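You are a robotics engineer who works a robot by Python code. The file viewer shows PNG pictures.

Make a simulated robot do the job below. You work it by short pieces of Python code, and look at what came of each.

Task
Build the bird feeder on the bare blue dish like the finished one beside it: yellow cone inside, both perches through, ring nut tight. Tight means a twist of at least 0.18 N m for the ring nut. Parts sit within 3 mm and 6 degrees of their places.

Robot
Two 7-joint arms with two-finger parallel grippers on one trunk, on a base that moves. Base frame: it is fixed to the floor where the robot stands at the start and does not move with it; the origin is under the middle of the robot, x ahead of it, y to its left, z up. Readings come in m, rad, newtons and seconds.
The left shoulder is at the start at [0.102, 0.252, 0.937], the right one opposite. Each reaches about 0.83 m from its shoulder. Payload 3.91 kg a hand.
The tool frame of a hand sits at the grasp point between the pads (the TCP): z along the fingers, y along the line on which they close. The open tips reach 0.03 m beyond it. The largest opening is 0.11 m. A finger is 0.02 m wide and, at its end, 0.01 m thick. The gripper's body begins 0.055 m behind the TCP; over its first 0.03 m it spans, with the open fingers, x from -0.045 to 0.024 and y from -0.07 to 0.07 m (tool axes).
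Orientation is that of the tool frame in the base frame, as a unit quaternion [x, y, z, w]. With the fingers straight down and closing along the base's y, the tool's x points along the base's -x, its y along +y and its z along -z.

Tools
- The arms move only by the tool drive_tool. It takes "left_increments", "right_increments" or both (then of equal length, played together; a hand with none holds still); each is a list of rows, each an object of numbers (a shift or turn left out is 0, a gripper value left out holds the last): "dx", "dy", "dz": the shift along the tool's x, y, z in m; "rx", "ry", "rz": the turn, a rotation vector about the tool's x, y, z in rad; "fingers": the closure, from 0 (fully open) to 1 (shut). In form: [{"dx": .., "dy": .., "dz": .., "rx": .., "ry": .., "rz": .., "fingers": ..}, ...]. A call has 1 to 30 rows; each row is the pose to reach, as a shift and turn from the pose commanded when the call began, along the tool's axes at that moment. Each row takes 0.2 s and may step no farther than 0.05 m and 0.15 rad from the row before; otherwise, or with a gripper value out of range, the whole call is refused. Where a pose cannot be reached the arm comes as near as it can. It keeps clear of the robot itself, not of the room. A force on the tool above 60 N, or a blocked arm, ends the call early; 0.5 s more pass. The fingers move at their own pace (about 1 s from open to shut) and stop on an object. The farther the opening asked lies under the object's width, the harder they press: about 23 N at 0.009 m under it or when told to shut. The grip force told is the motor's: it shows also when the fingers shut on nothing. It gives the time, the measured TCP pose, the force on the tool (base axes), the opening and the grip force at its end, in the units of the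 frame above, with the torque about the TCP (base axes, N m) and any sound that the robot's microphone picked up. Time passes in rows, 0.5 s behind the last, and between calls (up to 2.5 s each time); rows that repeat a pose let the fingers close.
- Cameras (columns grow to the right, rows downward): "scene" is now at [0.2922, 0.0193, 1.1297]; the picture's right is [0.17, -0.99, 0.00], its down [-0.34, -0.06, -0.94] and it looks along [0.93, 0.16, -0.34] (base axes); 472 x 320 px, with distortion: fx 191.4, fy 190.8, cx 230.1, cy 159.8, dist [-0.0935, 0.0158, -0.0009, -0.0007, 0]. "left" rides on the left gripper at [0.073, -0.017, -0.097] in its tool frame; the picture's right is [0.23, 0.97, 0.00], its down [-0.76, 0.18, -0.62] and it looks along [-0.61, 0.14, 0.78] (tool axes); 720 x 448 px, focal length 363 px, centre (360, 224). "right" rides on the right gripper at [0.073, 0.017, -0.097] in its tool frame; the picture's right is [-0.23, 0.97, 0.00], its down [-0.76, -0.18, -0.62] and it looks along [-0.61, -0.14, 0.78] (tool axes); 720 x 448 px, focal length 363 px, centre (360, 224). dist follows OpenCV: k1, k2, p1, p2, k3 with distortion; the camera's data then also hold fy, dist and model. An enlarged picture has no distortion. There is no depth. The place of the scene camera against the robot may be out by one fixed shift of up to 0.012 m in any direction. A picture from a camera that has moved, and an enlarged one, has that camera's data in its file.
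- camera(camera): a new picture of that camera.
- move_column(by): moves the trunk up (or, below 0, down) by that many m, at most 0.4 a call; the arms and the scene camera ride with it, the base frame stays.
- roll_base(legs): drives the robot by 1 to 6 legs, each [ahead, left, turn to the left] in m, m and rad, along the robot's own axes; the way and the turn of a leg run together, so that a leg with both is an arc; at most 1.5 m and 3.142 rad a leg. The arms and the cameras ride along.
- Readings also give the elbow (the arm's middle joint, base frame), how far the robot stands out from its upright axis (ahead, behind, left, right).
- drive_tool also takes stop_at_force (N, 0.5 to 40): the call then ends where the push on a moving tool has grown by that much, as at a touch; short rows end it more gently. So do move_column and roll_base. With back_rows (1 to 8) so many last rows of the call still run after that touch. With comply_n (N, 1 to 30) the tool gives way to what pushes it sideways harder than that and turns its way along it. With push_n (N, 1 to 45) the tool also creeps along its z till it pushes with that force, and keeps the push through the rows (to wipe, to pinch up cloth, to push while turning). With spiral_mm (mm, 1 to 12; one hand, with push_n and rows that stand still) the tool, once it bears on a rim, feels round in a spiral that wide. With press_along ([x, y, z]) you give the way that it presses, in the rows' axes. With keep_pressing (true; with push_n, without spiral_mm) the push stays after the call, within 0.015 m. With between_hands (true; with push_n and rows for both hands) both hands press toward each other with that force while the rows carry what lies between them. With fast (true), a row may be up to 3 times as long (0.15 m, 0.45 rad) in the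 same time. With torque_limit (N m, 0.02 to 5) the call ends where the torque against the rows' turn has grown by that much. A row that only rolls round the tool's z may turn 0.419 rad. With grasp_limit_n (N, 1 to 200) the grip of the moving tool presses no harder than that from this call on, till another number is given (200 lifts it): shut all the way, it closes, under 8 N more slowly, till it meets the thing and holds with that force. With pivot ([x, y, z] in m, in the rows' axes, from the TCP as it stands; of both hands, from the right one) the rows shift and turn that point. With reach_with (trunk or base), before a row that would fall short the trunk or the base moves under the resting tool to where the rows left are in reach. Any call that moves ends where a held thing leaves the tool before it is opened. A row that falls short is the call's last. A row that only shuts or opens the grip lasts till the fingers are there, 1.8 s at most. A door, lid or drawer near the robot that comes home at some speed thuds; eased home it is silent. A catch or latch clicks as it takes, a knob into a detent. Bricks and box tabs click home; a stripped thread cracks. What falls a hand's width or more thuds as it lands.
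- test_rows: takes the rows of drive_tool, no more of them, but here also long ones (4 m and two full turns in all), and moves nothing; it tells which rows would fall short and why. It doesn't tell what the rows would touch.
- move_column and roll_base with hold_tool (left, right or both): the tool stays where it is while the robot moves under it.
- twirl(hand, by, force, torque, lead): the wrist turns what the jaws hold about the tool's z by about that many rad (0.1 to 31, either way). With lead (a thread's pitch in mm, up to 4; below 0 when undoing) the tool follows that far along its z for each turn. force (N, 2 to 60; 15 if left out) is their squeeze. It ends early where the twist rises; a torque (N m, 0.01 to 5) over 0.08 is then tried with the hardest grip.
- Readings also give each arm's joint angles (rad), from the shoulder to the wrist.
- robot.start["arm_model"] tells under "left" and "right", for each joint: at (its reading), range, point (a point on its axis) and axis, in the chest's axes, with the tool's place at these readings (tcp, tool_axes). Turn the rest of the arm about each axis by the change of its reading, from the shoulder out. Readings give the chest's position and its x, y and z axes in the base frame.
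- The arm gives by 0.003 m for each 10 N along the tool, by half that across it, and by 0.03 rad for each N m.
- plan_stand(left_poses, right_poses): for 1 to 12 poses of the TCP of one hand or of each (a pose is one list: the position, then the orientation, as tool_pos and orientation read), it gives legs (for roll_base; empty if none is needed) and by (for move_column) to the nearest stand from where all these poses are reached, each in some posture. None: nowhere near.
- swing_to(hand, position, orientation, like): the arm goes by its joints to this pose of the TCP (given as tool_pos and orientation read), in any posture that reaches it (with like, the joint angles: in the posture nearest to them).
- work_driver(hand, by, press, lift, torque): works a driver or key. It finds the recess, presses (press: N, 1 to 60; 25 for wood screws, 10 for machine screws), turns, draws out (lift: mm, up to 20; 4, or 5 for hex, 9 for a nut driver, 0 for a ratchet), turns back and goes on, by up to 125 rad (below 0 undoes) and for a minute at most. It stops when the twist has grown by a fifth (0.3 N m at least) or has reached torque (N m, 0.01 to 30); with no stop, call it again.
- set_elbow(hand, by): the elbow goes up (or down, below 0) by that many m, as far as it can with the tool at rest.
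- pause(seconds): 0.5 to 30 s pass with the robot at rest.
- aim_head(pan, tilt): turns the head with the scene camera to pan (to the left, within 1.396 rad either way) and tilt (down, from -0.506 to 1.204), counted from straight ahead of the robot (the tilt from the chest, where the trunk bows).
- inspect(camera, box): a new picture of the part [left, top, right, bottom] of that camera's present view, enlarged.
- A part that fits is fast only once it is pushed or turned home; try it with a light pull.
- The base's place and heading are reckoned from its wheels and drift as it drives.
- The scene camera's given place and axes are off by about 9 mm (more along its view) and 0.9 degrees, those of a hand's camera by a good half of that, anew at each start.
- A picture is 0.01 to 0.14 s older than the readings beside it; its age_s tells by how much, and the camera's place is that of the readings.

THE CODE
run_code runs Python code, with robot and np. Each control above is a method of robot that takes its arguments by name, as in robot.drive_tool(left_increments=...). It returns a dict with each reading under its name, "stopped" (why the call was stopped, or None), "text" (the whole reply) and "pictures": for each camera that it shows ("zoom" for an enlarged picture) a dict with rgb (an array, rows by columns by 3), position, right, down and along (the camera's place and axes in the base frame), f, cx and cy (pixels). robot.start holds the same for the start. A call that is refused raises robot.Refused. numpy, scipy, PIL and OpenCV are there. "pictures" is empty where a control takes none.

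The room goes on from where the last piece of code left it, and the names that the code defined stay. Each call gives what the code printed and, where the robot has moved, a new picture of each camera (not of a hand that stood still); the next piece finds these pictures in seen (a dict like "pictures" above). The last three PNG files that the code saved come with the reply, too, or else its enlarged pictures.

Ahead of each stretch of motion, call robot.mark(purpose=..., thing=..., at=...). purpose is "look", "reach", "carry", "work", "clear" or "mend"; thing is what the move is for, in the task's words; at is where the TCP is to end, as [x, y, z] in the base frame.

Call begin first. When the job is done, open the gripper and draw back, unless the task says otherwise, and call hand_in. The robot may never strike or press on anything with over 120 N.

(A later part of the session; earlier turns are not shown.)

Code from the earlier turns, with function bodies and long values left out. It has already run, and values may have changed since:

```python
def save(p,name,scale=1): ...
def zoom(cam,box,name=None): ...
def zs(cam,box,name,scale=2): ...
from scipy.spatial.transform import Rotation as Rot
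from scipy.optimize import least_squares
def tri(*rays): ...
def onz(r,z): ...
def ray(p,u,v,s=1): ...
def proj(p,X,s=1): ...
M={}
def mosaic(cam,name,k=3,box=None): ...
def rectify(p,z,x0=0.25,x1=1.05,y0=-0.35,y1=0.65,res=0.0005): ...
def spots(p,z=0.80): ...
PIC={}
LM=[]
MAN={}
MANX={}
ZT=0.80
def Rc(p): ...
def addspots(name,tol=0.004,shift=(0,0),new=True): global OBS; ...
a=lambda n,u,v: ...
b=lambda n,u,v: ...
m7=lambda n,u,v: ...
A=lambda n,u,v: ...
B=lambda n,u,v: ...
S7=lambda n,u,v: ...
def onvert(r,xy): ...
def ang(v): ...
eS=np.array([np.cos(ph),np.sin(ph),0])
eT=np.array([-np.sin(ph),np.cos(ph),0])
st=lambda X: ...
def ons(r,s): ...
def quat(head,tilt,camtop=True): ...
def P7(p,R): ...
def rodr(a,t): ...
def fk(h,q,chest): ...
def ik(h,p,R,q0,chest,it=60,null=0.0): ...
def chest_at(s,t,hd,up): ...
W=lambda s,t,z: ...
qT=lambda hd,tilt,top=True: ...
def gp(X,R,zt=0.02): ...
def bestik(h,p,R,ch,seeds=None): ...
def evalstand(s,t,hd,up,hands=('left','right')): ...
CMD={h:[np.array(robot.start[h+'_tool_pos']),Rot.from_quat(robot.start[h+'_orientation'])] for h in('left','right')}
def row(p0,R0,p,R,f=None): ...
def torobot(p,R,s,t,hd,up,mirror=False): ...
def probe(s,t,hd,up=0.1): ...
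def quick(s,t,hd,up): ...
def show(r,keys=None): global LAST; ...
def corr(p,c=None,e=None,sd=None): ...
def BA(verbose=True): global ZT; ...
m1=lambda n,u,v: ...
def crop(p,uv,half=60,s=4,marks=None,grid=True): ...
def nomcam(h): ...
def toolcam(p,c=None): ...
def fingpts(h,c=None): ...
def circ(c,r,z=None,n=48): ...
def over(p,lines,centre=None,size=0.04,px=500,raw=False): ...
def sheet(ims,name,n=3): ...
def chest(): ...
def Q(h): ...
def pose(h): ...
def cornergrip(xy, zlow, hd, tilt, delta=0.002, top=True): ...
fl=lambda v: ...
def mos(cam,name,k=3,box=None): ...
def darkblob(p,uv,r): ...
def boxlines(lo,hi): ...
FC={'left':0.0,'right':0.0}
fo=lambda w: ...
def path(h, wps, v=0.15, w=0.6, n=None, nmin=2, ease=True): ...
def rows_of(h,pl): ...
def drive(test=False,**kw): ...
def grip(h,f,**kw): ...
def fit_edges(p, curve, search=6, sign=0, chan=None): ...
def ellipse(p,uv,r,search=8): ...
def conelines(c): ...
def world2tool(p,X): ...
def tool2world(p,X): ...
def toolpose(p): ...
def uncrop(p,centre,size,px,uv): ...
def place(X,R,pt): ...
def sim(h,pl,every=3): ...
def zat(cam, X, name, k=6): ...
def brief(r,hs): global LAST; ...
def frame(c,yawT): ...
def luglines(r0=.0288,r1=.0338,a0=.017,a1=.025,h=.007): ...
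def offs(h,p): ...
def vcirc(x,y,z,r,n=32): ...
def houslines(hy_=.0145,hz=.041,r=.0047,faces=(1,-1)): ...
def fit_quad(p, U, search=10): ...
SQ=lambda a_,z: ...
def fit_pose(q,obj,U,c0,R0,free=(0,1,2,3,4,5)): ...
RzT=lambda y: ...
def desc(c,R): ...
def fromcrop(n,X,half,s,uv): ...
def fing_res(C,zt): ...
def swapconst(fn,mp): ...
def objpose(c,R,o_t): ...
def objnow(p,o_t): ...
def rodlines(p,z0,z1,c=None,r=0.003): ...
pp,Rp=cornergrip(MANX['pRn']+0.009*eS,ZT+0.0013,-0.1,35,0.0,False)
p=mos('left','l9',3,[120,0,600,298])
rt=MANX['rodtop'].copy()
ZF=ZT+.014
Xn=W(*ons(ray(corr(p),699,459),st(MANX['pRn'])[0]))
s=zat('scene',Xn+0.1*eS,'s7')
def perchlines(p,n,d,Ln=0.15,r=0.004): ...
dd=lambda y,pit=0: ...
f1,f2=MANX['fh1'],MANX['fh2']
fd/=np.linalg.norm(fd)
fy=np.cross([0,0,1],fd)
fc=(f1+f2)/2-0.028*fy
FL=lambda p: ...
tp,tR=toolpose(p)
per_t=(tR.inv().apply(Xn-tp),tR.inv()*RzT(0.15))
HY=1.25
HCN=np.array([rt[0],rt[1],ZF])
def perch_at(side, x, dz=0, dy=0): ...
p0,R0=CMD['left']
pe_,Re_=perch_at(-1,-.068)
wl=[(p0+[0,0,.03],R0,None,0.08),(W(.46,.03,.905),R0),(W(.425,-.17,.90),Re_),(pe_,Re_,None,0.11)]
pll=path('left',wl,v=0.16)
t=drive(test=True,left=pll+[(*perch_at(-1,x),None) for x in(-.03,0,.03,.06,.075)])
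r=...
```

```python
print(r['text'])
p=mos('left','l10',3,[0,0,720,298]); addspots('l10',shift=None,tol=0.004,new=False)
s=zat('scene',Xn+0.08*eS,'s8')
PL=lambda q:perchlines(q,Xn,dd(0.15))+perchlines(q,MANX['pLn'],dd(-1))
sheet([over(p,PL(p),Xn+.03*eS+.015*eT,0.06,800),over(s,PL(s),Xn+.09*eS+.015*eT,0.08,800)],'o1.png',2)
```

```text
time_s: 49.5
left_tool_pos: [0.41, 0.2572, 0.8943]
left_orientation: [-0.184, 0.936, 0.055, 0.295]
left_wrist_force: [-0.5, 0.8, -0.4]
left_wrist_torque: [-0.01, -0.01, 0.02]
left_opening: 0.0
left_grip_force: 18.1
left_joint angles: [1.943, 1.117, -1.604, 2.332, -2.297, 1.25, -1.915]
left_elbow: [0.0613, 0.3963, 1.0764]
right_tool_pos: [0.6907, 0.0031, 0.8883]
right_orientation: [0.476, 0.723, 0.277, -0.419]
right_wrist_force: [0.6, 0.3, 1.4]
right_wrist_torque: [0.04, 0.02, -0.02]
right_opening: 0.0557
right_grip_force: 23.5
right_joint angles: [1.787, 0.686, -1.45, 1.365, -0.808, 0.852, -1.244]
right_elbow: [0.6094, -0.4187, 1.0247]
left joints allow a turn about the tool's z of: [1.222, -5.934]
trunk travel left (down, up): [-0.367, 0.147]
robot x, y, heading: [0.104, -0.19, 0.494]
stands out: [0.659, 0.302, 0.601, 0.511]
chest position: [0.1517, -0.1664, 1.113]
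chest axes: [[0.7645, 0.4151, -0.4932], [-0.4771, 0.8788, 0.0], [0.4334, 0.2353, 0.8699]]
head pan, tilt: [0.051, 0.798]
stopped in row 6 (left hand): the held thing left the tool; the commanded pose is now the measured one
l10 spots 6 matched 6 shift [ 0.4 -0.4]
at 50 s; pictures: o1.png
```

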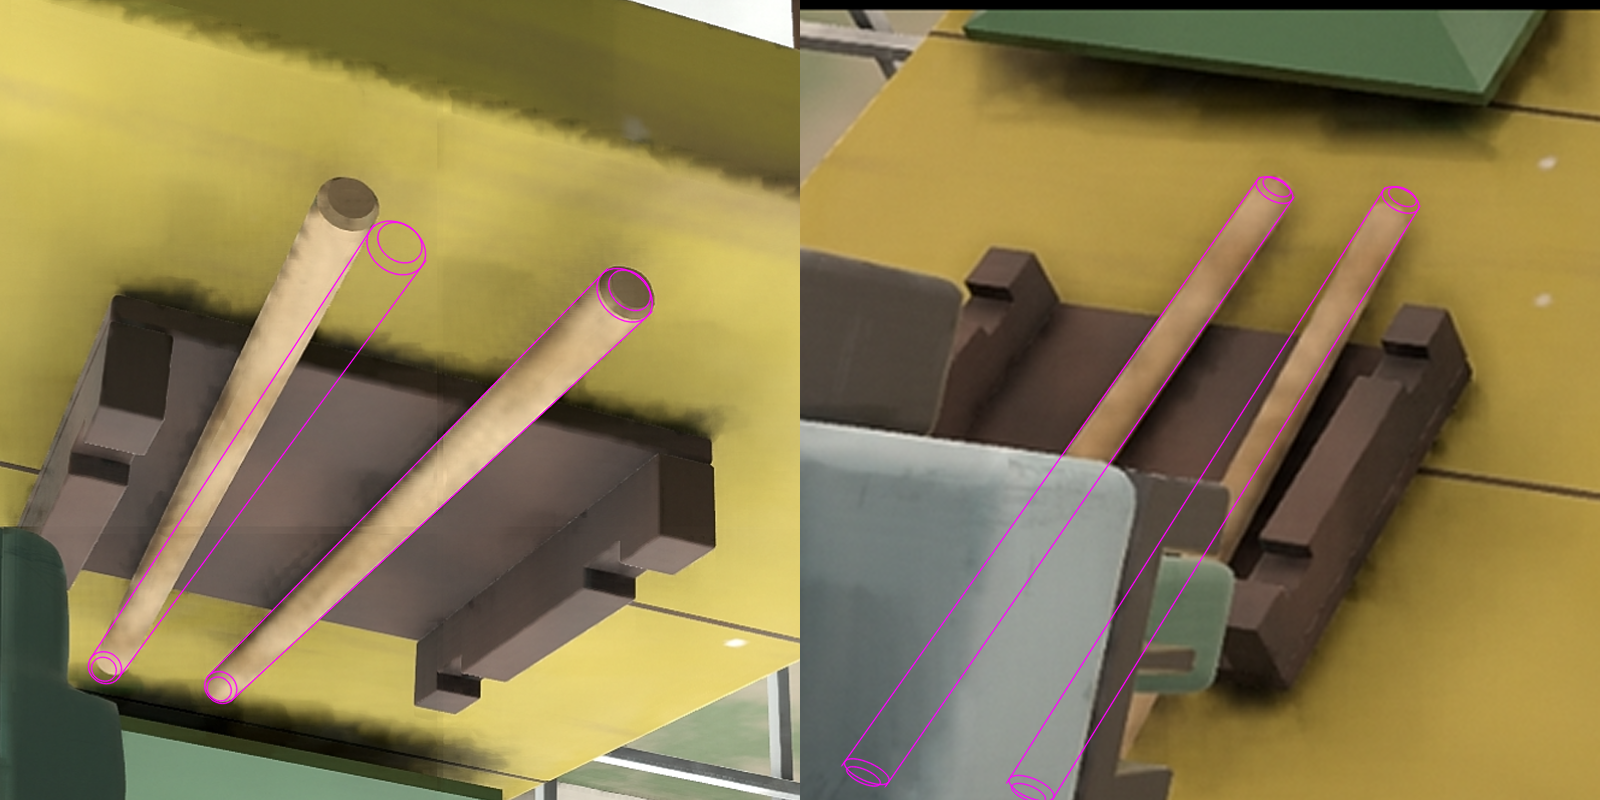

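```python
cc=Xn+.03*eS+.015*eT
uvn=uncrop(p,cc,0.06,800,(349.5,198.5)); uvl=uncrop(p,cc,0.06,800,(628,290)); uvf=uncrop(p,cc,0.06,800,(107,665))
MAN['pLn'].append(('l10',uvl)); BA(False); rt=MANX['rodtop'].copy(); ZF=ZT+.014; HCN=np.array([rt[0],rt[1],ZF])
zp=MANX['pLn'][2]; Xn2=onz(ray(corr(p),*uvn),zp); Xf2=onz(ray(corr(s),*uncrop(s,Xn+.09*eS+.015*eT,0.08,800,(601,199))),zp)
yaw2=ang(st(Xf2-Xn2)); print(st(Xn2),st(Xf2),yaw2,np.linalg.norm(Xf2-Xn2))
print('plate edge',st(onz(ray(corr(p),*uncrop(p,cc,0.06,800,(230,343))),ZT+.005)),'rail corner',st(onz(ray(corr(p),*uncrop(p,cc,0.06,800,(165,417))),ZT+.02)))
offs('left',p)
PL=lambda q:perchlines(q,Xn2,dd(yaw2))+perchlines(q,MANX['pLn'],dd(-1))
sheet([over(p,PL(p),cc,0.06,700),over(s,PL(s),Xn+.09*eS+.015*eT,0.08,700)],'o1.png',2)
```

```text
scene [-1.2 -3.1  5.4  5.5  3.4 -4.8] sd [0.6 0.6 0.7 1.1 1.3 1.1]
left [ 6.4  0.2  2.1 -6.1 -6.8  3.7] sd [0.2 0.3 0.5 0.7 0.6 0.7]
right [ 5.7 -0.6 -6.9 -3.5 -4.   0.6] sd [0.2 0.3 0.5 0.9 0.8 0.9]
ZT 0.7993 sd 0.0004 LM sd 0.0004 stands {0: array([-0.0028,  0.0048,  0.0051])}
[0.4872 0.1244 0.8084] [0.6411 0.1339 0.8084] 3.545609897500874 0.1542563019455424
plate edge [0.5234 0.1219 0.8043] rail corner [0.5234 0.1132 0.8193]
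left true-cmd mm [-0.2  0.3 -0.2] mrad [ 0.8  2.8 -0.1]
at 50 s; pictures: o1.png
```

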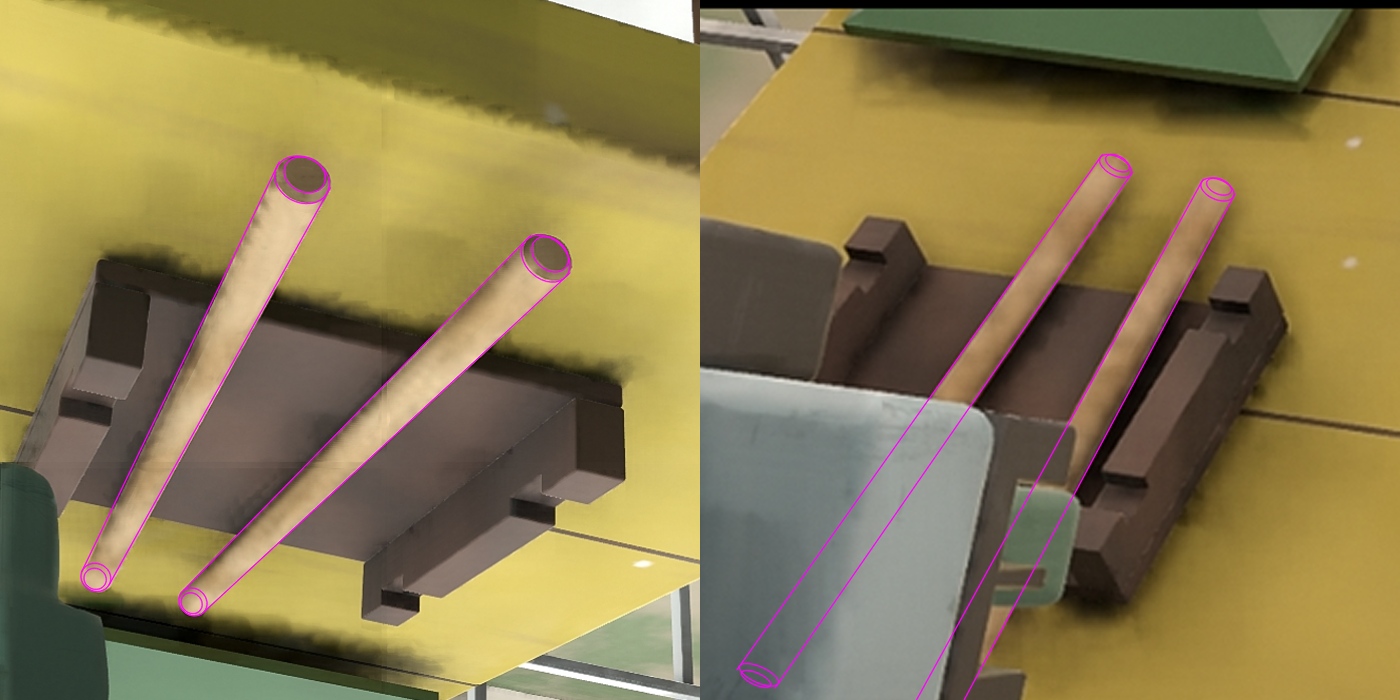

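```python
pp,Rp=cornergrip(Xn2+0.013*dd(yaw2),ZT+0.0002,yaw2,12,0.0,False)
wl=[(pp+[0,0,.028],Rp,fo(.019),0.1),(pp,Rp,fo(.019),0.05)]
pll=path('left',wl)
p0,R0=CMD['right']
plr=[(p0,R0,fo(.078))]*2; FC['right']=fo(.078)
plr+=path('right',[(p0+W(0,-.06,.004),qT(91,65),fo(.078)),(W(.62,-.365,.887),qT(91,72),fo(.09))],v=0.1)
if 'every row' in drive(test=True,left=pll,right=plr):
    robot.mark(purpose='mend',thing='first perch',at=fl(pp))
    r=drive(left=pll,right=plr)
    if not r['stopped'] and np.linalg.norm(r['left_wrist_force'])<4: grip('left',1.0,grasp_limit_n=18)
p=mos('left','l11',3,[120,0,600,298]); save(p,'l11.png',0.8)
```

```text
10 rows: every row is in reach
t 51.9 stopped: None [] {}
  left T [0.5037 0.1258 0.8305] err mm [ 0.   0.4 -0.4] rot mrad [-0. -0. -2.] F [-0.6  0.2  3.2] M [ 0.02  0.   -0.03] open 0.0187 grip 0.1 q [1.915, 1.0, -1.62, 1.93, -1.894, 1.297, -2.213]
  right T [ 0.6193 -0.3637  0.8878] err mm [-0.7  1.3  0.8] rot mrad [-1.  5. -2.] F [-0.6  0.2  0.6] M [ 0.    0.   -0.02] open 0.089 grip 0.0 q [1.562, 0.918, -1.239, 1.398, -0.574, 1.011, -1.539]
t 52.9 stopped: None [] {'left_mean force': [0.04, 0.32, 2.95], 'right_mean force': [-0.08, -0.01, 0.25]}
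  left T [0.5041 0.1267 0.8315] err mm [0.4 1.3 0.6] rot mrad [-1. -2.  0.] F [ 0.8 -0.5  2.1] M [ 0.01  0.04 -0.03] open 0.0071 grip 18.6 q [1.915, 1.002, -1.618, 1.932, -1.895, 1.297, -2.215]
at 53 s; pictures: scene, right, left, l11.png
```

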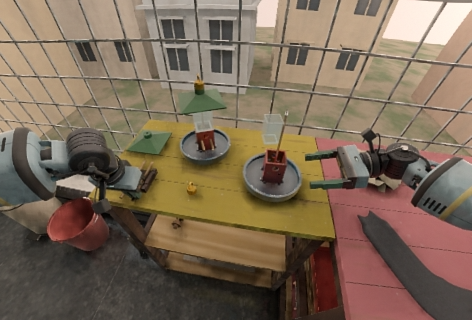

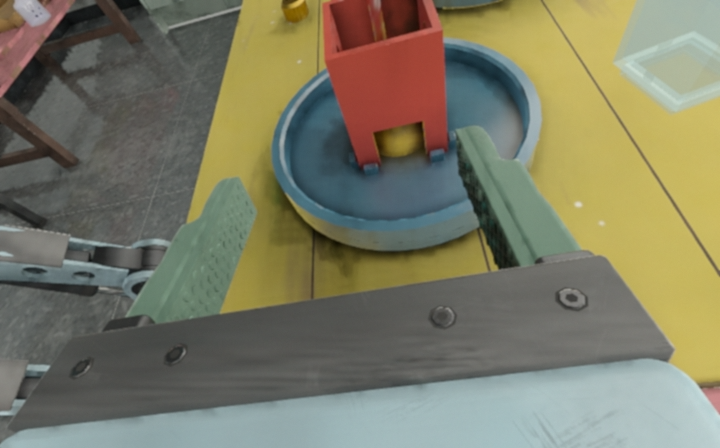

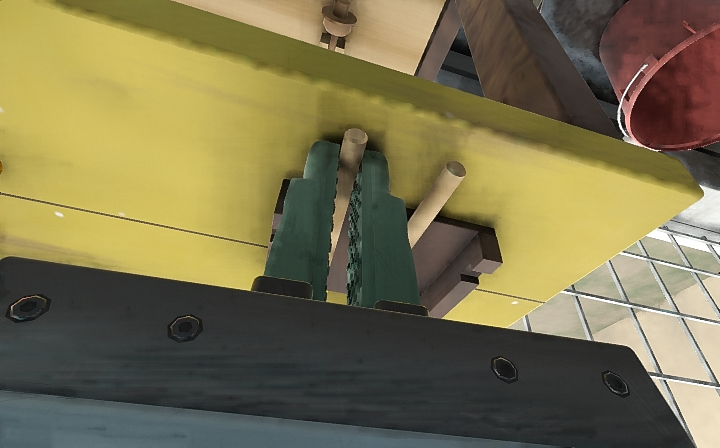

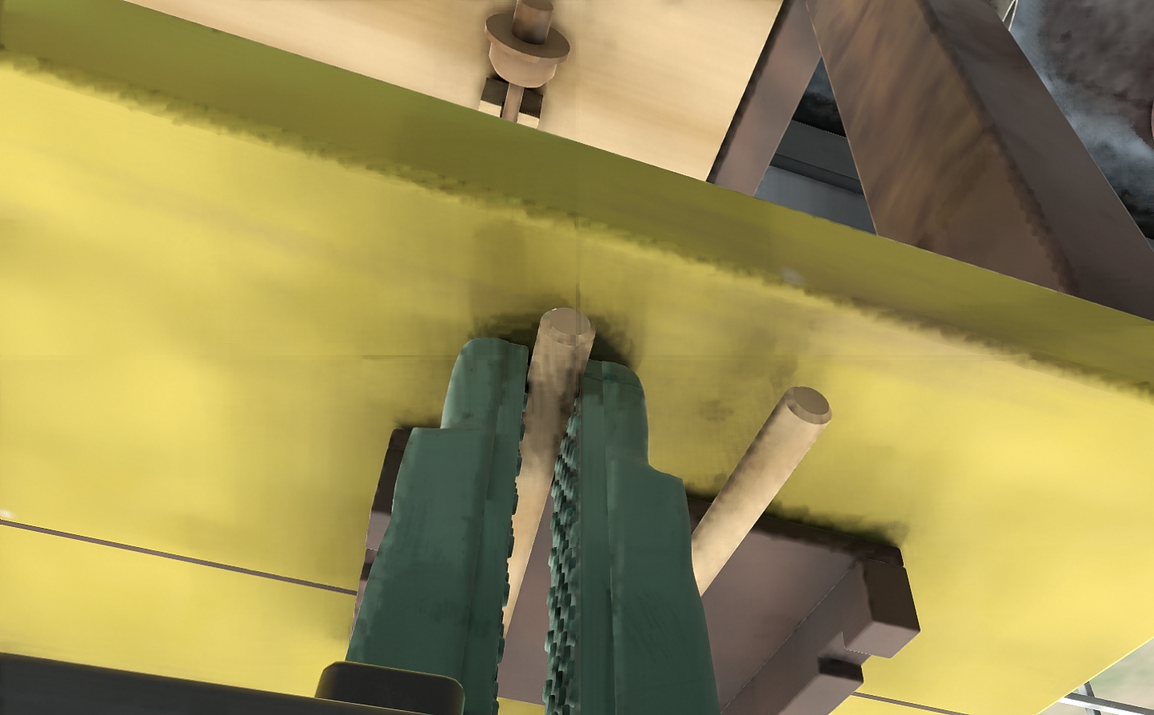

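```python
MAN['pLn'].append(('l11',np.array([809,401])/0.8)); addspots('l11',shift=None,tol=0.003,new=False); BA(False)
Xn=onz(ray(corr(p),568/0.8,321/0.8),MANX['pLn'][2]); print(st(Xn),world2tool(p,Xn)); offs('left',p)
s=zat('scene',Xn+0.1*eS,'s9'); e0=zat('left',Xn,'l12')
tp,tR=toolpose(p); dt_=tR.inv().apply(dd(yaw2)); print(dt_)
per_t=(tR.inv().apply(Xn-tp),tR.inv()*RzT(yaw2))
p0,R0=CMD['left']
robot.mark(purpose='carry',thing='first perch',at=fl(perch_at(-1,.075)[0]))
r=drive(left=path('left',[(p0+[0,0,.025],R0)],v=0.045))
s2=zat('scene',Xn+0.1*eS,'s10'); e1=zat('left',Xn+[0,0,.025],'l13')
c_,R_=objnow(e1,per_t)
sheet([over(s,perchlines(s,Xn,dd(yaw2)),Xn+.12*eS,0.05,600),over(s2,perchlines(s2,c_,R_.apply([1,0,0])),Xn+.12*eS+[0,0,.02],0.05,600),over(e0,perchlines(e0,*(lambda c,R:(c,R.apply([1,0,0])))(*objnow(e0,per_t))),Xn,0.015,600),over(e1,perchlines(e1,c_,R_.apply([1,0,0])),c_,0.015,600)],'o1.png',2)
```

```text
l11 spots 0 matched 0 shift [0 0]
scene [-1.2 -3.1  5.4  5.5  3.4 -4.8] sd [0.6 0.6 0.7 1.1 1.3 1.1]
left [ 6.4  0.2  2.1 -6.1 -6.8  3.7] sd [0.2 0.3 0.5 0.7 0.6 0.7]
right [ 5.7 -0.6 -6.9 -3.5 -4.   0.6] sd [0.2 0.3 0.5 0.9 0.8 0.9]
ZT 0.7993 sd 0.0004 LM sd 0.0004 stands {0: array([-0.0027,  0.0048,  0.0051])}
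[0.4874 0.1257 0.8084] [ 0.0209 -0.0003  0.0191]
left true-cmd mm [0.2 1.7 0.4] mrad [-0.7  0.9 -0.6]
[-0.9784  0.0006  0.2069]
t 54.2 stopped: None [] {}
  left T [0.5032 0.1259 0.856 ] err mm [-0.5  0.5  0.1] rot mrad [-1. -2.  0.] F [0.7 0.6 0.1] M [-0.03  0.02  0.02] open 0.007 grip 19.0 q [1.951, 1.014, -1.59, 1.955, -1.855, 1.346, -2.218]
at 54 s; pictures: scene, left, o1.png
```

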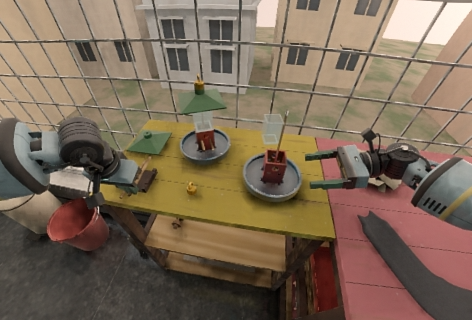

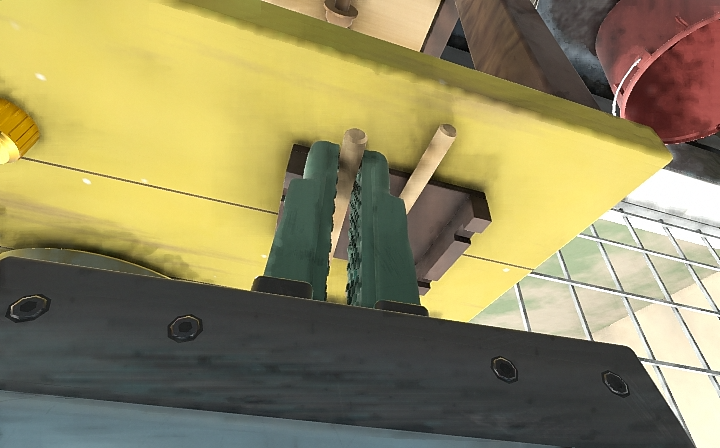

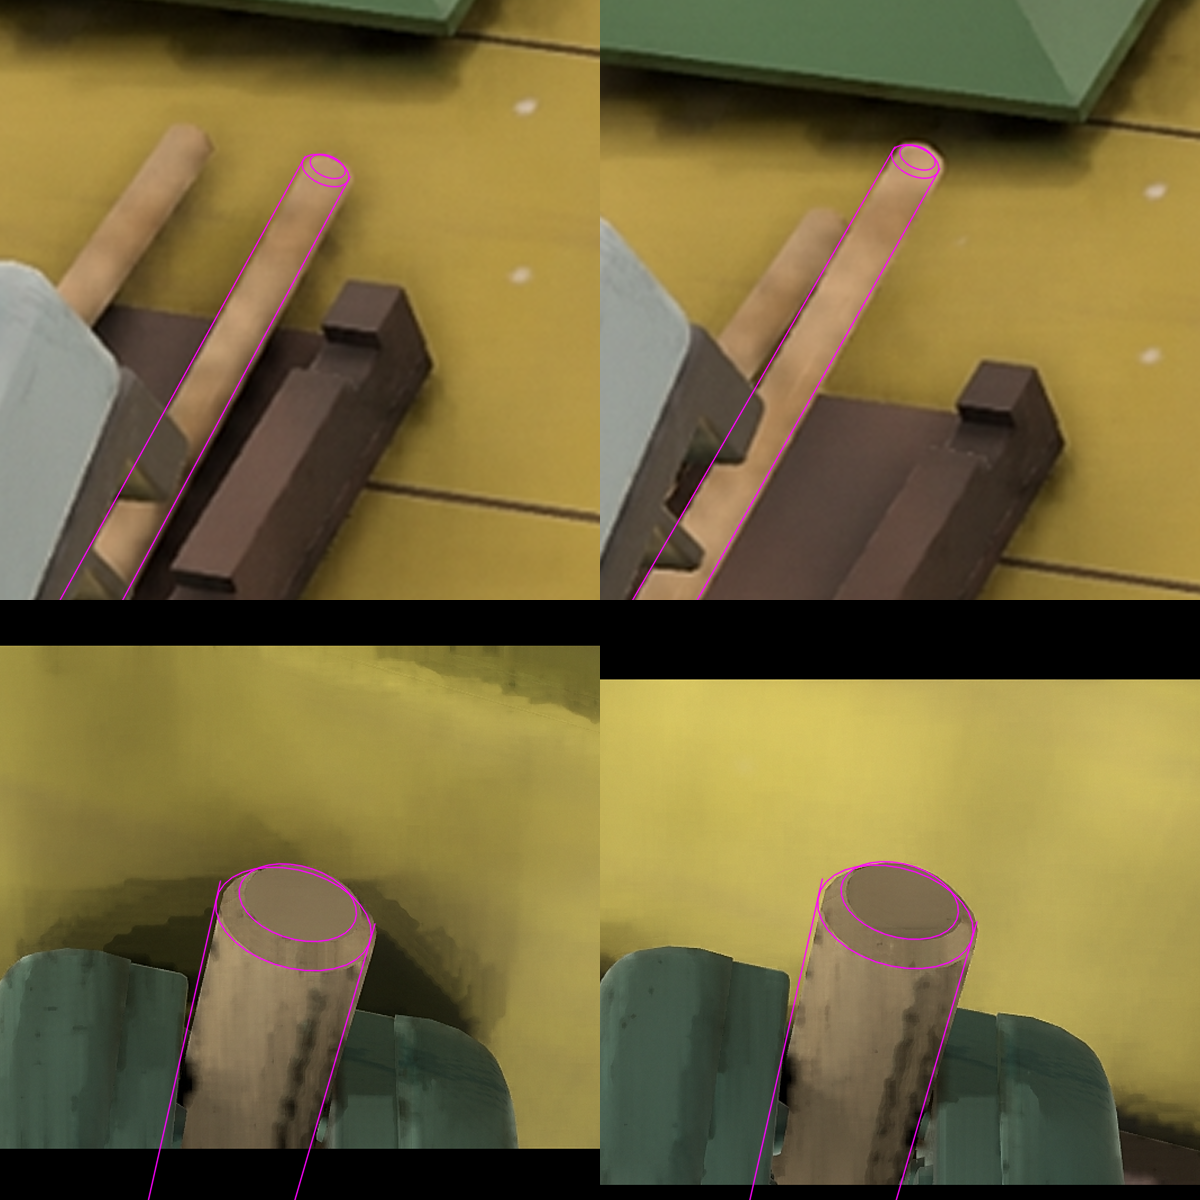

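```python
p0,R0=CMD['left']; pe_,Re_=perch_at(-1,-.040)
wl=[(p0+W(-.005,-.012,.025),R0,None,0.07),(W(.47,.02,.90),R0),(W(.445,-.16,.90),Re_),(perch_at(-1,-.058,.003,.012)[0],Re_,None,0.1),(pe_,Re_,None,0.04)]
pll=path('left',wl,v=0.13); sim('left',pll)
t=drive(test=True,left=pll+[(*perch_at(-1,x),None) for x in(0,.04,.075)])
if 'every row' in t: r=drive(left=pll)
```

```text
0 [0.503 0.125 0.859] wrist [0.46 0.12 1.05] elbow [0.24 0.33 1.08] 0.0 0.56
  3 [0.494 0.1   0.887] wrist [0.45 0.1  1.07] elbow [0.24 0.32 1.09] 0.0 0.5
  6 [0.47 0.02 0.9 ] wrist [0.43 0.02 1.09] elbow [0.29 0.29 1.09] 0.0 0.39
  9 [ 0.456 -0.057  0.9  ] wrist [ 0.42 -0.06  1.09] elbow [0.34 0.24 1.09] 0.0 0.39
  12 [ 0.446 -0.133  0.9  ] wrist [ 0.41 -0.13  1.09] elbow [0.37 0.17 1.08] 0.0 0.42
  15 [ 0.446 -0.202  0.895] wrist [ 0.41 -0.2   1.08] elbow [0.39 0.11 1.08] 0.0 0.41
  18 [ 0.45  -0.254  0.882] wrist [ 0.41 -0.26  1.07] elbow [0.4  0.05 1.07] 0.0 0.41
  21 [ 0.466 -0.267  0.878] wrist [ 0.43 -0.27  1.06] elbow [0.4  0.04 1.07] 0.0001 0.37
  22 [ 0.468 -0.267  0.878] wrist [ 0.43 -0.27  1.06] elbow [0.4  0.04 1.07] 0.0 0.37
26 rows: every row is in reach
t 59.1 stopped: None [] {}
  left T [ 0.4691 -0.2672  0.8775] err mm [ 0.9  0.  -0.8] rot mrad [ 3. -1. -2.] F [ 0.4  0.  -0.2] M [ 0.01 -0.02 -0.02] open 0.007 grip 19.1 q [2.012, -0.035, -1.613, 1.649, -1.857, 1.545, -1.543]
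at 59 s; pictures: scene, left
```

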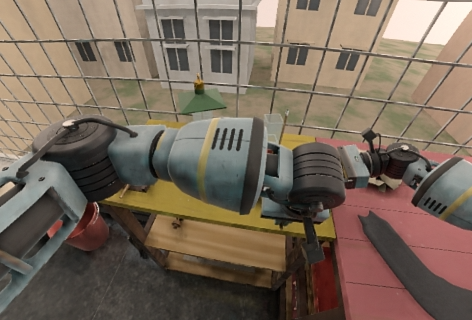

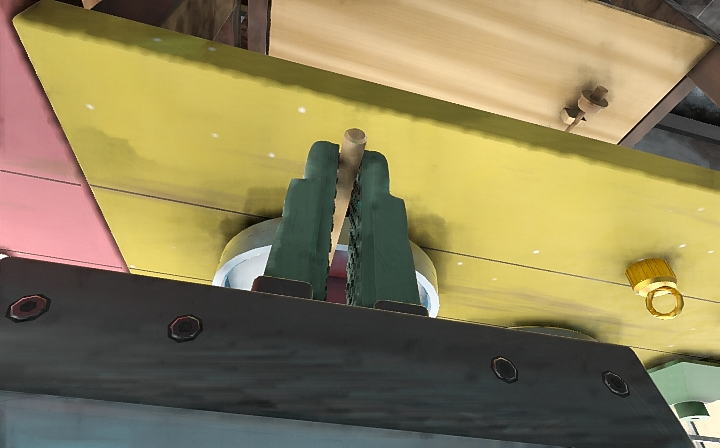

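```python
pr=mos('right','r6',3,[0,0,720,298]); addspots('r6',shift=None,tol=0.003)
pl_=mos('left','l14',3,[0,0,720,298]); addspots('l14',shift=None,tol=0.003)
BA(False); rt=MANX['rodtop'].copy(); ZF=ZT+.014; HCN=np.array([rt[0],rt[1],ZF])
def fit_model(pics,edges,c0,R0,free=(0,1,5),searches=(10,5,3)):
    # edges: dict picname -> list of polylines in the object frame
    c,R=np.array(c0),R0
    for sr in searches:
        obs=[]
        for p in pics:
            q=corr(p)
            for E in edges[p['name']]:
                E=np.asarray(E,float)
                if len(E)==2: E=E[0]+np.linspace(.06,.94,25)[:,None]*(E[1]-E[0])
                U=proj(q,R.apply(E)+c); P,s_,n_=fit_edges(p,U,sr)
                ok=(U[:,0]>sr)&(U[:,1]>sr)&(U[:,0]<p['rgb'].shape[1]-sr)&(U[:,1]<p['rgb'].shape[0]-sr)
                obs.append((q,E[ok],P[ok],n_[ok]))
        def mk(x):
            d=np.zeros(6); d[list(free)]=x; return c+W(*d[:3]),Rot.from_rotvec(W(*d[3:]))*R
        def f(x):
            c_,R_=mk(x); return np.concatenate([((proj(q,R_.apply(E)+c_)-P)*n_).sum(1) for q,E,P,n_ in obs if len(E)])
        s=least_squares(f,np.zeros(len(free)),x_scale=0.001,loss='cauchy',f_scale=0.7); c,R=mk(s.x)
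    return c,R,np.median(np.abs(s.fun))
h_=.028
HE=[[[-h_,-h_,.08],[h_,-h_,.08]],[[-h_,-h_,.012],[-h_,-h_,.08]],[[h_,-h_,.012],[h_,-h_,.08]],[[-h_,-h_,.08],[-h_,h_,.08]],[[h_,-h_,.08],[h_,h_,.08]],[[-.024,-.024,.08],[.024,-.024,.08]]]
hc,hR,e=fit_model([pr],{'r6':HE},HCN,RzT(HY),(0,1,5)); print(desc(hc,hR),st(hc-HCN)*1000,e)
hc2,hR2,e=fit_model([pr],{'r6':HE},HCN,RzT(HY),(0,1,2,5)); print(desc(hc2,hR2),st(hc2-HCN)*1000,e)
c_,R_=objnow(pl_,per_t); offs('left',pl_)
inH=lambda X:hR.inv().apply(X-hc)*1000
print('perch near',inH(c_),'tip',inH(c_+R_.apply([.15,0,0])))
L=[hR.apply(l)+hc for l in houslines(hz=.042,r=.0048)]+frame(HCN,1.2)(luglines())
sheet([over(pr,L+perchlines(pr,c_,R_.apply([1,0,0])),hc+hR.apply([-.03,0,.04]),0.065,900),over(pl_,perchlines(pl_,c_,R_.apply([1,0,0])),c_+.03*eS,0.03,900)],'o1.png',2)
```

```text
r6 spots 6 matched 6 shift [-0.1 -1.6]
l14 spots 11 matched 11 shift [ 0.7 -1.4]
scene [-1.2 -3.1  5.6  5.5  3.5 -4.7] sd [0.6 0.6 0.7 1.1 1.2 1.1]
left [ 6.3  0.2  2.3 -6.1 -6.8  3.8] sd [0.2 0.2 0.4 0.6 0.6 0.7]
right [ 5.7 -0.6 -6.7 -3.6 -4.1  0.8] sd [0.2 0.3 0.5 0.8 0.7 0.8]
ZT 0.7993 sd 0.0004 LM sd 0.0003 stands {0: array([-0.0028,  0.0049,  0.0051])}
T [ 0.6415 -0.2488  0.8133] rot(T) deg [1.34 0.   0.  ] up [0. 0.] [0.1887 0.3079 0.    ] 0.26219446811546676
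T [ 0.6416 -0.2493  0.8136] rot(T) deg [1.21 0.   0.  ] up [0. 0.] [ 0.2249 -0.1731  0.2962] 0.2541798517028485
left true-cmd mm [ 1.1  0.1 -0.8] mrad [ 2.6  1.4 -2.3]
perch near [-189.1852  -14.4596   41.2367] tip [-39.1865 -15.0423  41.0297]
at 59 s; pictures: o1.png
```

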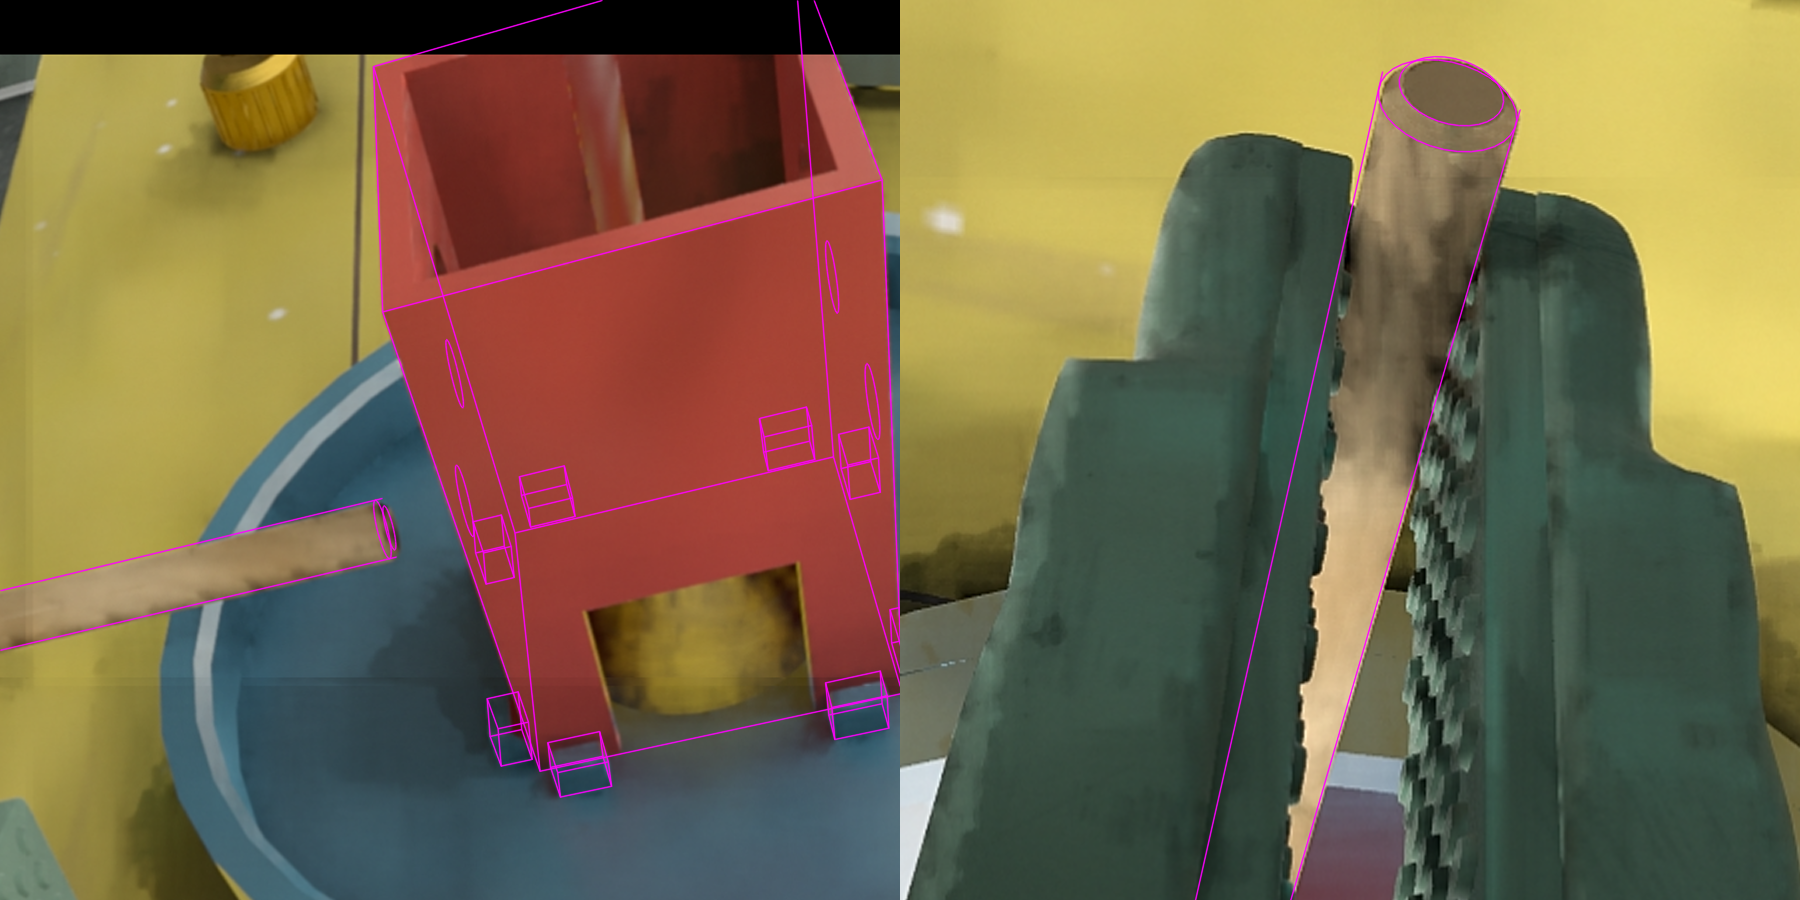

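```python
Hc=[MANX['h%d'%i] for i in(1,2,3,4)]; HC=np.mean(Hc,0)
for sy in(1,-1):
    c_h,_,e=fit_model([M['l4']],{'l4':[vcirc(.028,sy*.0145,.042,.0048)]},HC-[0,0,.08],RzT(131.2),(2,),(3,2)); print('hole dz',(c_h-HC)[2]+.08,e)
def correction(h,c_true,R_true,o_t):
    # where the object is in the commanded tool frame
    p0,R0=CMD[h]; return (R0.inv().apply(c_true-p0),R0.inv()*R_true)
per_c=correction('left',c_,R_,per_t); HY=1.28; HCN=(hc+hc2)/2
def perch_at(side,x,dz=0,dy=0,o=None):
    return objpose(HCN+RzT(HY).apply([x-.15,side*.0145+dy,.0418+dz]),RzT(HY),o or per_t)
wl=[perch_at(-1,-.034,o=per_c),perch_at(-1,.018,o=per_c)]
print(st(wl[0][0]-CMD['left'][0]))
robot.mark(purpose='work',thing='first perch',at=fl(perch_at(-1,.075)[0]))
r=drive(left=path('left',wl,v=0.022,ease=False),stop_at_force=2.5)
def check_perch(tag):
    global pr,pl_,c_,R_
    pr=mos('right','r_'+tag,3,[120,0,600,149]); pr['pose']='r6'
    for k_ in('position','right','down','along'): pr[k_]=M['r6'][k_]
    pl_=mos('left','l_'+tag,3,[0,0,720,298]); locate('l_'+tag)
    h1,R1,e=fit_model([pr],{pr['name']:HE},hc,hR,(0,1,4,5)); print('housing',desc(h1,R1),st(h1-hc)*1000,e)
    c_,R_=objnow(pl_,per_t); offs('left',pl_); print('perch near',inH(c_),'tip',inH(c_+R_.apply([.15,0,0])))
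    L=[hR.apply(l)+hc for l in houslines(hz=.042,r=.0048)]
    sheet([over(pr,L+perchlines(pr,c_,R_.apply([1,0,0])),hc+hR.apply([0,0,.04]),0.1,1000),over(pl_,L+perchlines(pl_,c_,R_.apply([1,0,0])),c_+.04*eS,0.05,1000)],'o1.png',2)
def locate(name,tol=0.003):
    p=M[name]; PIC.pop(name,None); o,_=spots(corr(p),ZT); L=np.array(LM); X=[];U=[]
    for x,uv,_ in o:
        d=np.linalg.norm(L-x[:2],axis=1)
        if d.min()<0.004: X.append(np.r_[L[d.argmin()],ZT]); U.append(uv)
    if not X: print('no spots'); return
    X=np.array(X);U=np.array(U)
    def f(e):
        q=corr(p,e=e); dep=(X-q['position'])@q['along']
        return np.r_[((proj(q,X)-U)/p['f']*(dep/np.hypot(.00008,.0002*dep))[:,None]).ravel(),e/np.array([.0007]*3+[.0015]*3)]
    s=least_squares(f,np.zeros(6),x_scale=.001,loss='soft_l1',f_scale=2); PIC[name]=s.x; print(name,len(X),'spots, max res',np.abs(s.fun[:-6]).max().round(1),(s.x*1000).round(1))
check_perch('a')
```

```text
hole dz 2.9231556791728397e-05 0.725689171445227
hole dz 0.0001998906997221911 0.7244658312579202
[0.0051 0.0001 0.0007]
t 60.7 stopped: stopped in row 5 (left hand): the force on the tool changed by as much as was asked; the commanded pose now lies on the row's line, as far along as the tool got ["stopped in row 5 (left hand): the force on the tool changed by as much as was asked; the commanded pose now lies on the row's line, as far along as the tool got"] {'stopped in row 5 (left hand)': "the force on the tool changed by as much as was asked; the commanded pose now lies on the row's line, as far along as the tool got"}
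  left T [ 0.4808 -0.2663  0.8775] err mm [0. 0. 0.] rot mrad [0. 0. 0.] F [ 0.1 -0.1 -1.2] M [-0.01  0.02 -0.01] open 0.0071 grip 18.9 q [2.014, -0.038, -1.611, 1.607, -1.852, 1.536, -1.581]
l_a 10 spots, max res 0.3 [-0.2  0.2 -0.7  0.2 -0.4 -0.8]
housing T [ 0.641  -0.2472  0.8133] rot(T) deg [1.13 0.79 0.01] up [0.0138 0.    ] [-0.5777  1.6498  0.    ] 0.6583900452208006
left true-cmd mm [ 0.7 -0.4  0.9] mrad [-0.2  2.1  0.2]
perch near [-176.885   -14.3868   42.0473] tip [-26.886  -14.8836  41.8416]
at 61 s; pictures: scene, left, o1.png
```

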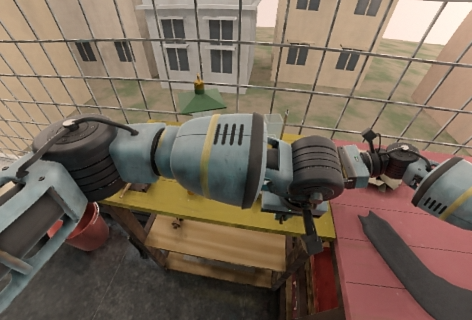

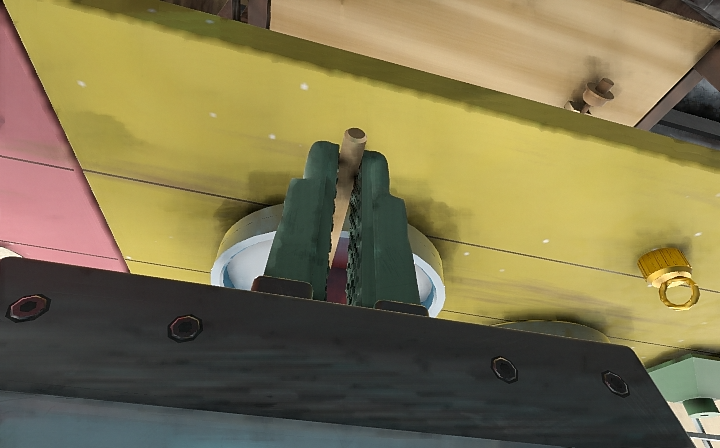

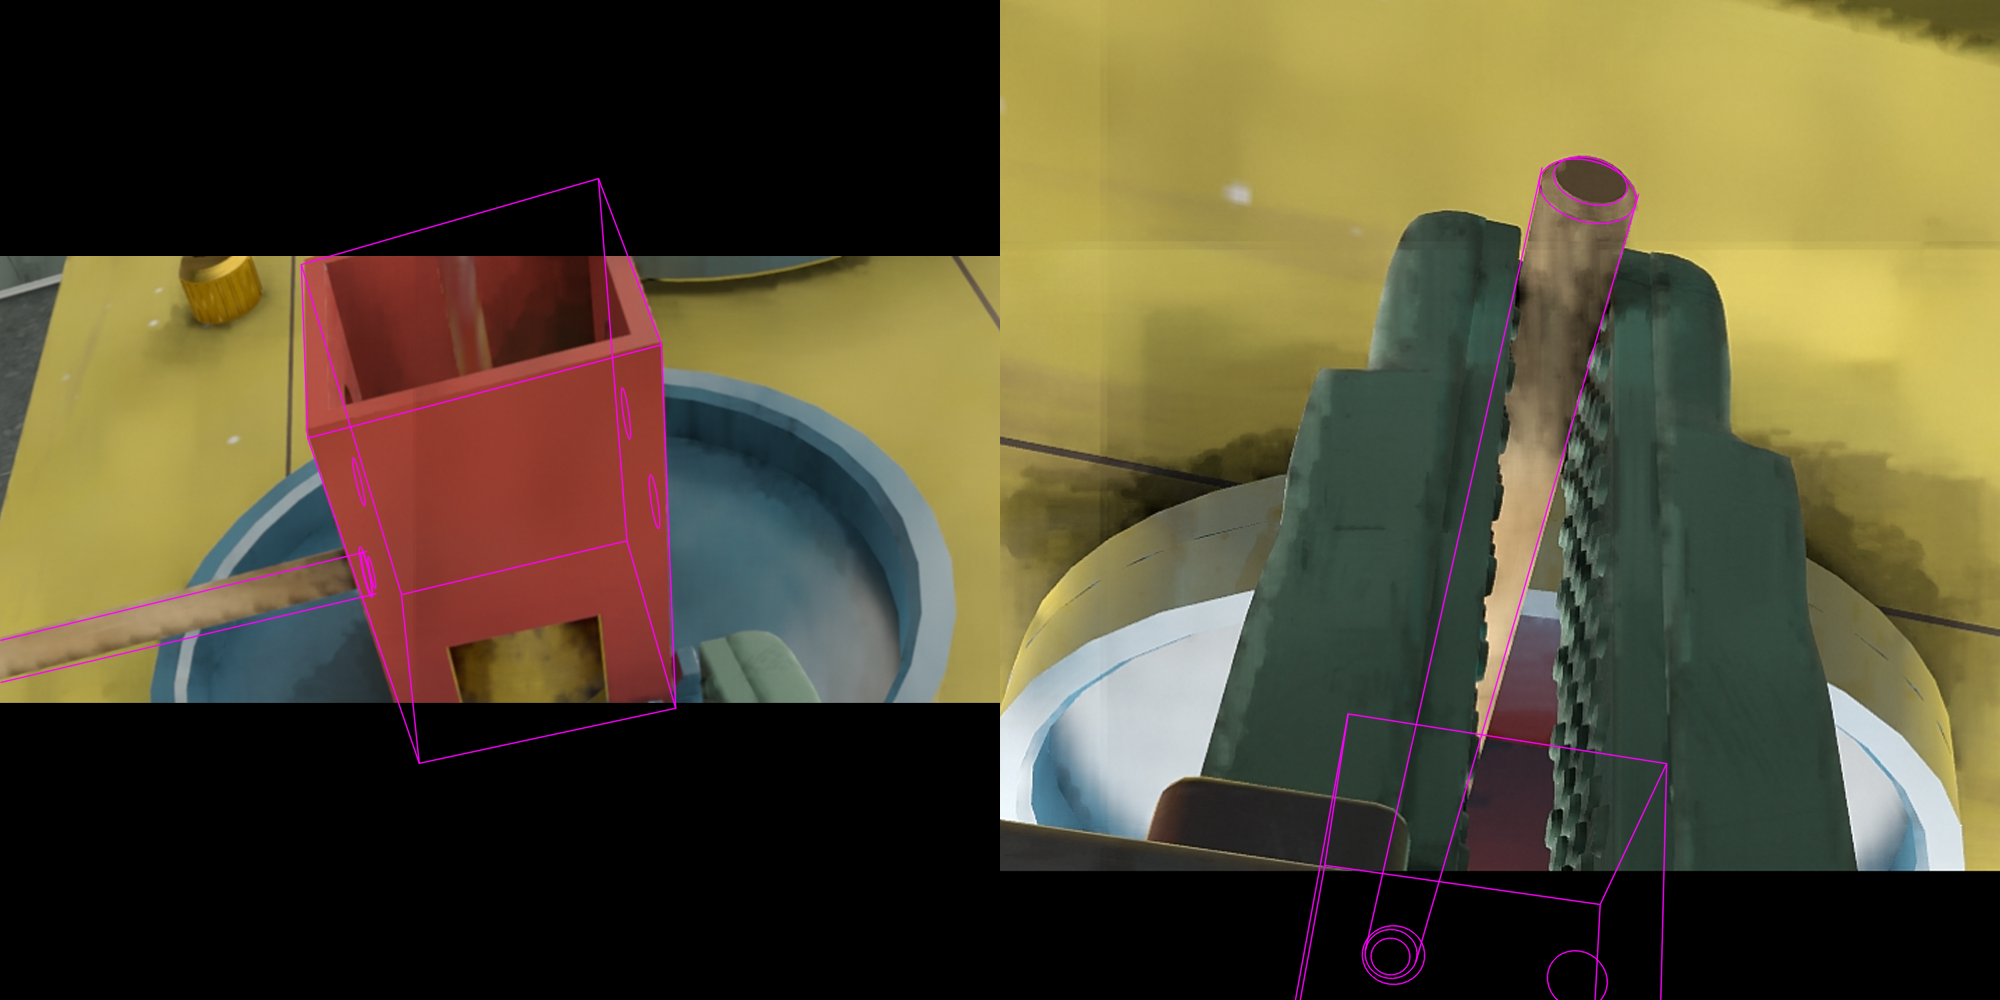

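```python
def check_perch(tag,side=-1):
    global pr,pl_,c_,R_,h1,R1
    pr=mos('right','r_'+tag,3,[120,0,720,298]); locate('r_'+tag)
    pl_=mos('left','l_'+tag,3,[0,0,720,298]); locate('l_'+tag)
    h1,R1,e=fit_model([pr],{pr['name']:HE},hc,hR,(0,1,4,5)); print('housing',desc(h1,R1),st(h1-hc)*1000,e)
    c_,R_=objnow(pl_,per_t); offs('left',pl_); print('perch near',inH(c_),'tip',inH(c_+R_.apply([.15,0,0])))
    L=[hR.apply(l)+hc for l in houslines(hz=.042,r=.0048)]+frame([rt[0],rt[1],ZF],1.2)(luglines())
    sheet([over(pr,L+perchlines(pr,c_,R_.apply([1,0,0])),hc+hR.apply([0,0,.03]),0.09,1000),over(pl_,L+perchlines(pl_,c_,R_.apply([1,0,0])),c_+.04*eS,0.05,1000)],'o1.png',2)
check_perch('b')
a_=M['r6']['rgb'][:,360:].astype(int); b_=pr['rgb'].astype(int); n_=min(a_.shape[1],b_.shape[1]); save(np.clip(128+2*(a_[:,:n_]-b_[:,:n_]),0,255),'d.png',0.7)
```

```text
r_b 6 spots, max res 0.2 [-0.6  0.5  0.1 -0.7 -0.6  0.3]
l_b 10 spots, max res 0.3 [-0.2  0.2 -0.7  0.2 -0.4 -0.8]
housing T [ 0.6407 -0.247   0.8133] rot(T) deg [0.82 0.82 0.01] up [ 0.0144 -0.0001] [-0.865   1.7892  0.    ] 0.2866367118230798
left true-cmd mm [ 0.7 -0.4  0.9] mrad [-0.2  2.   0.2]
perch near [-176.8828  -14.3875   42.0366] tip [-26.8838 -14.8829  41.8338]
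at 61 s; pictures: o1.png, d.png
```

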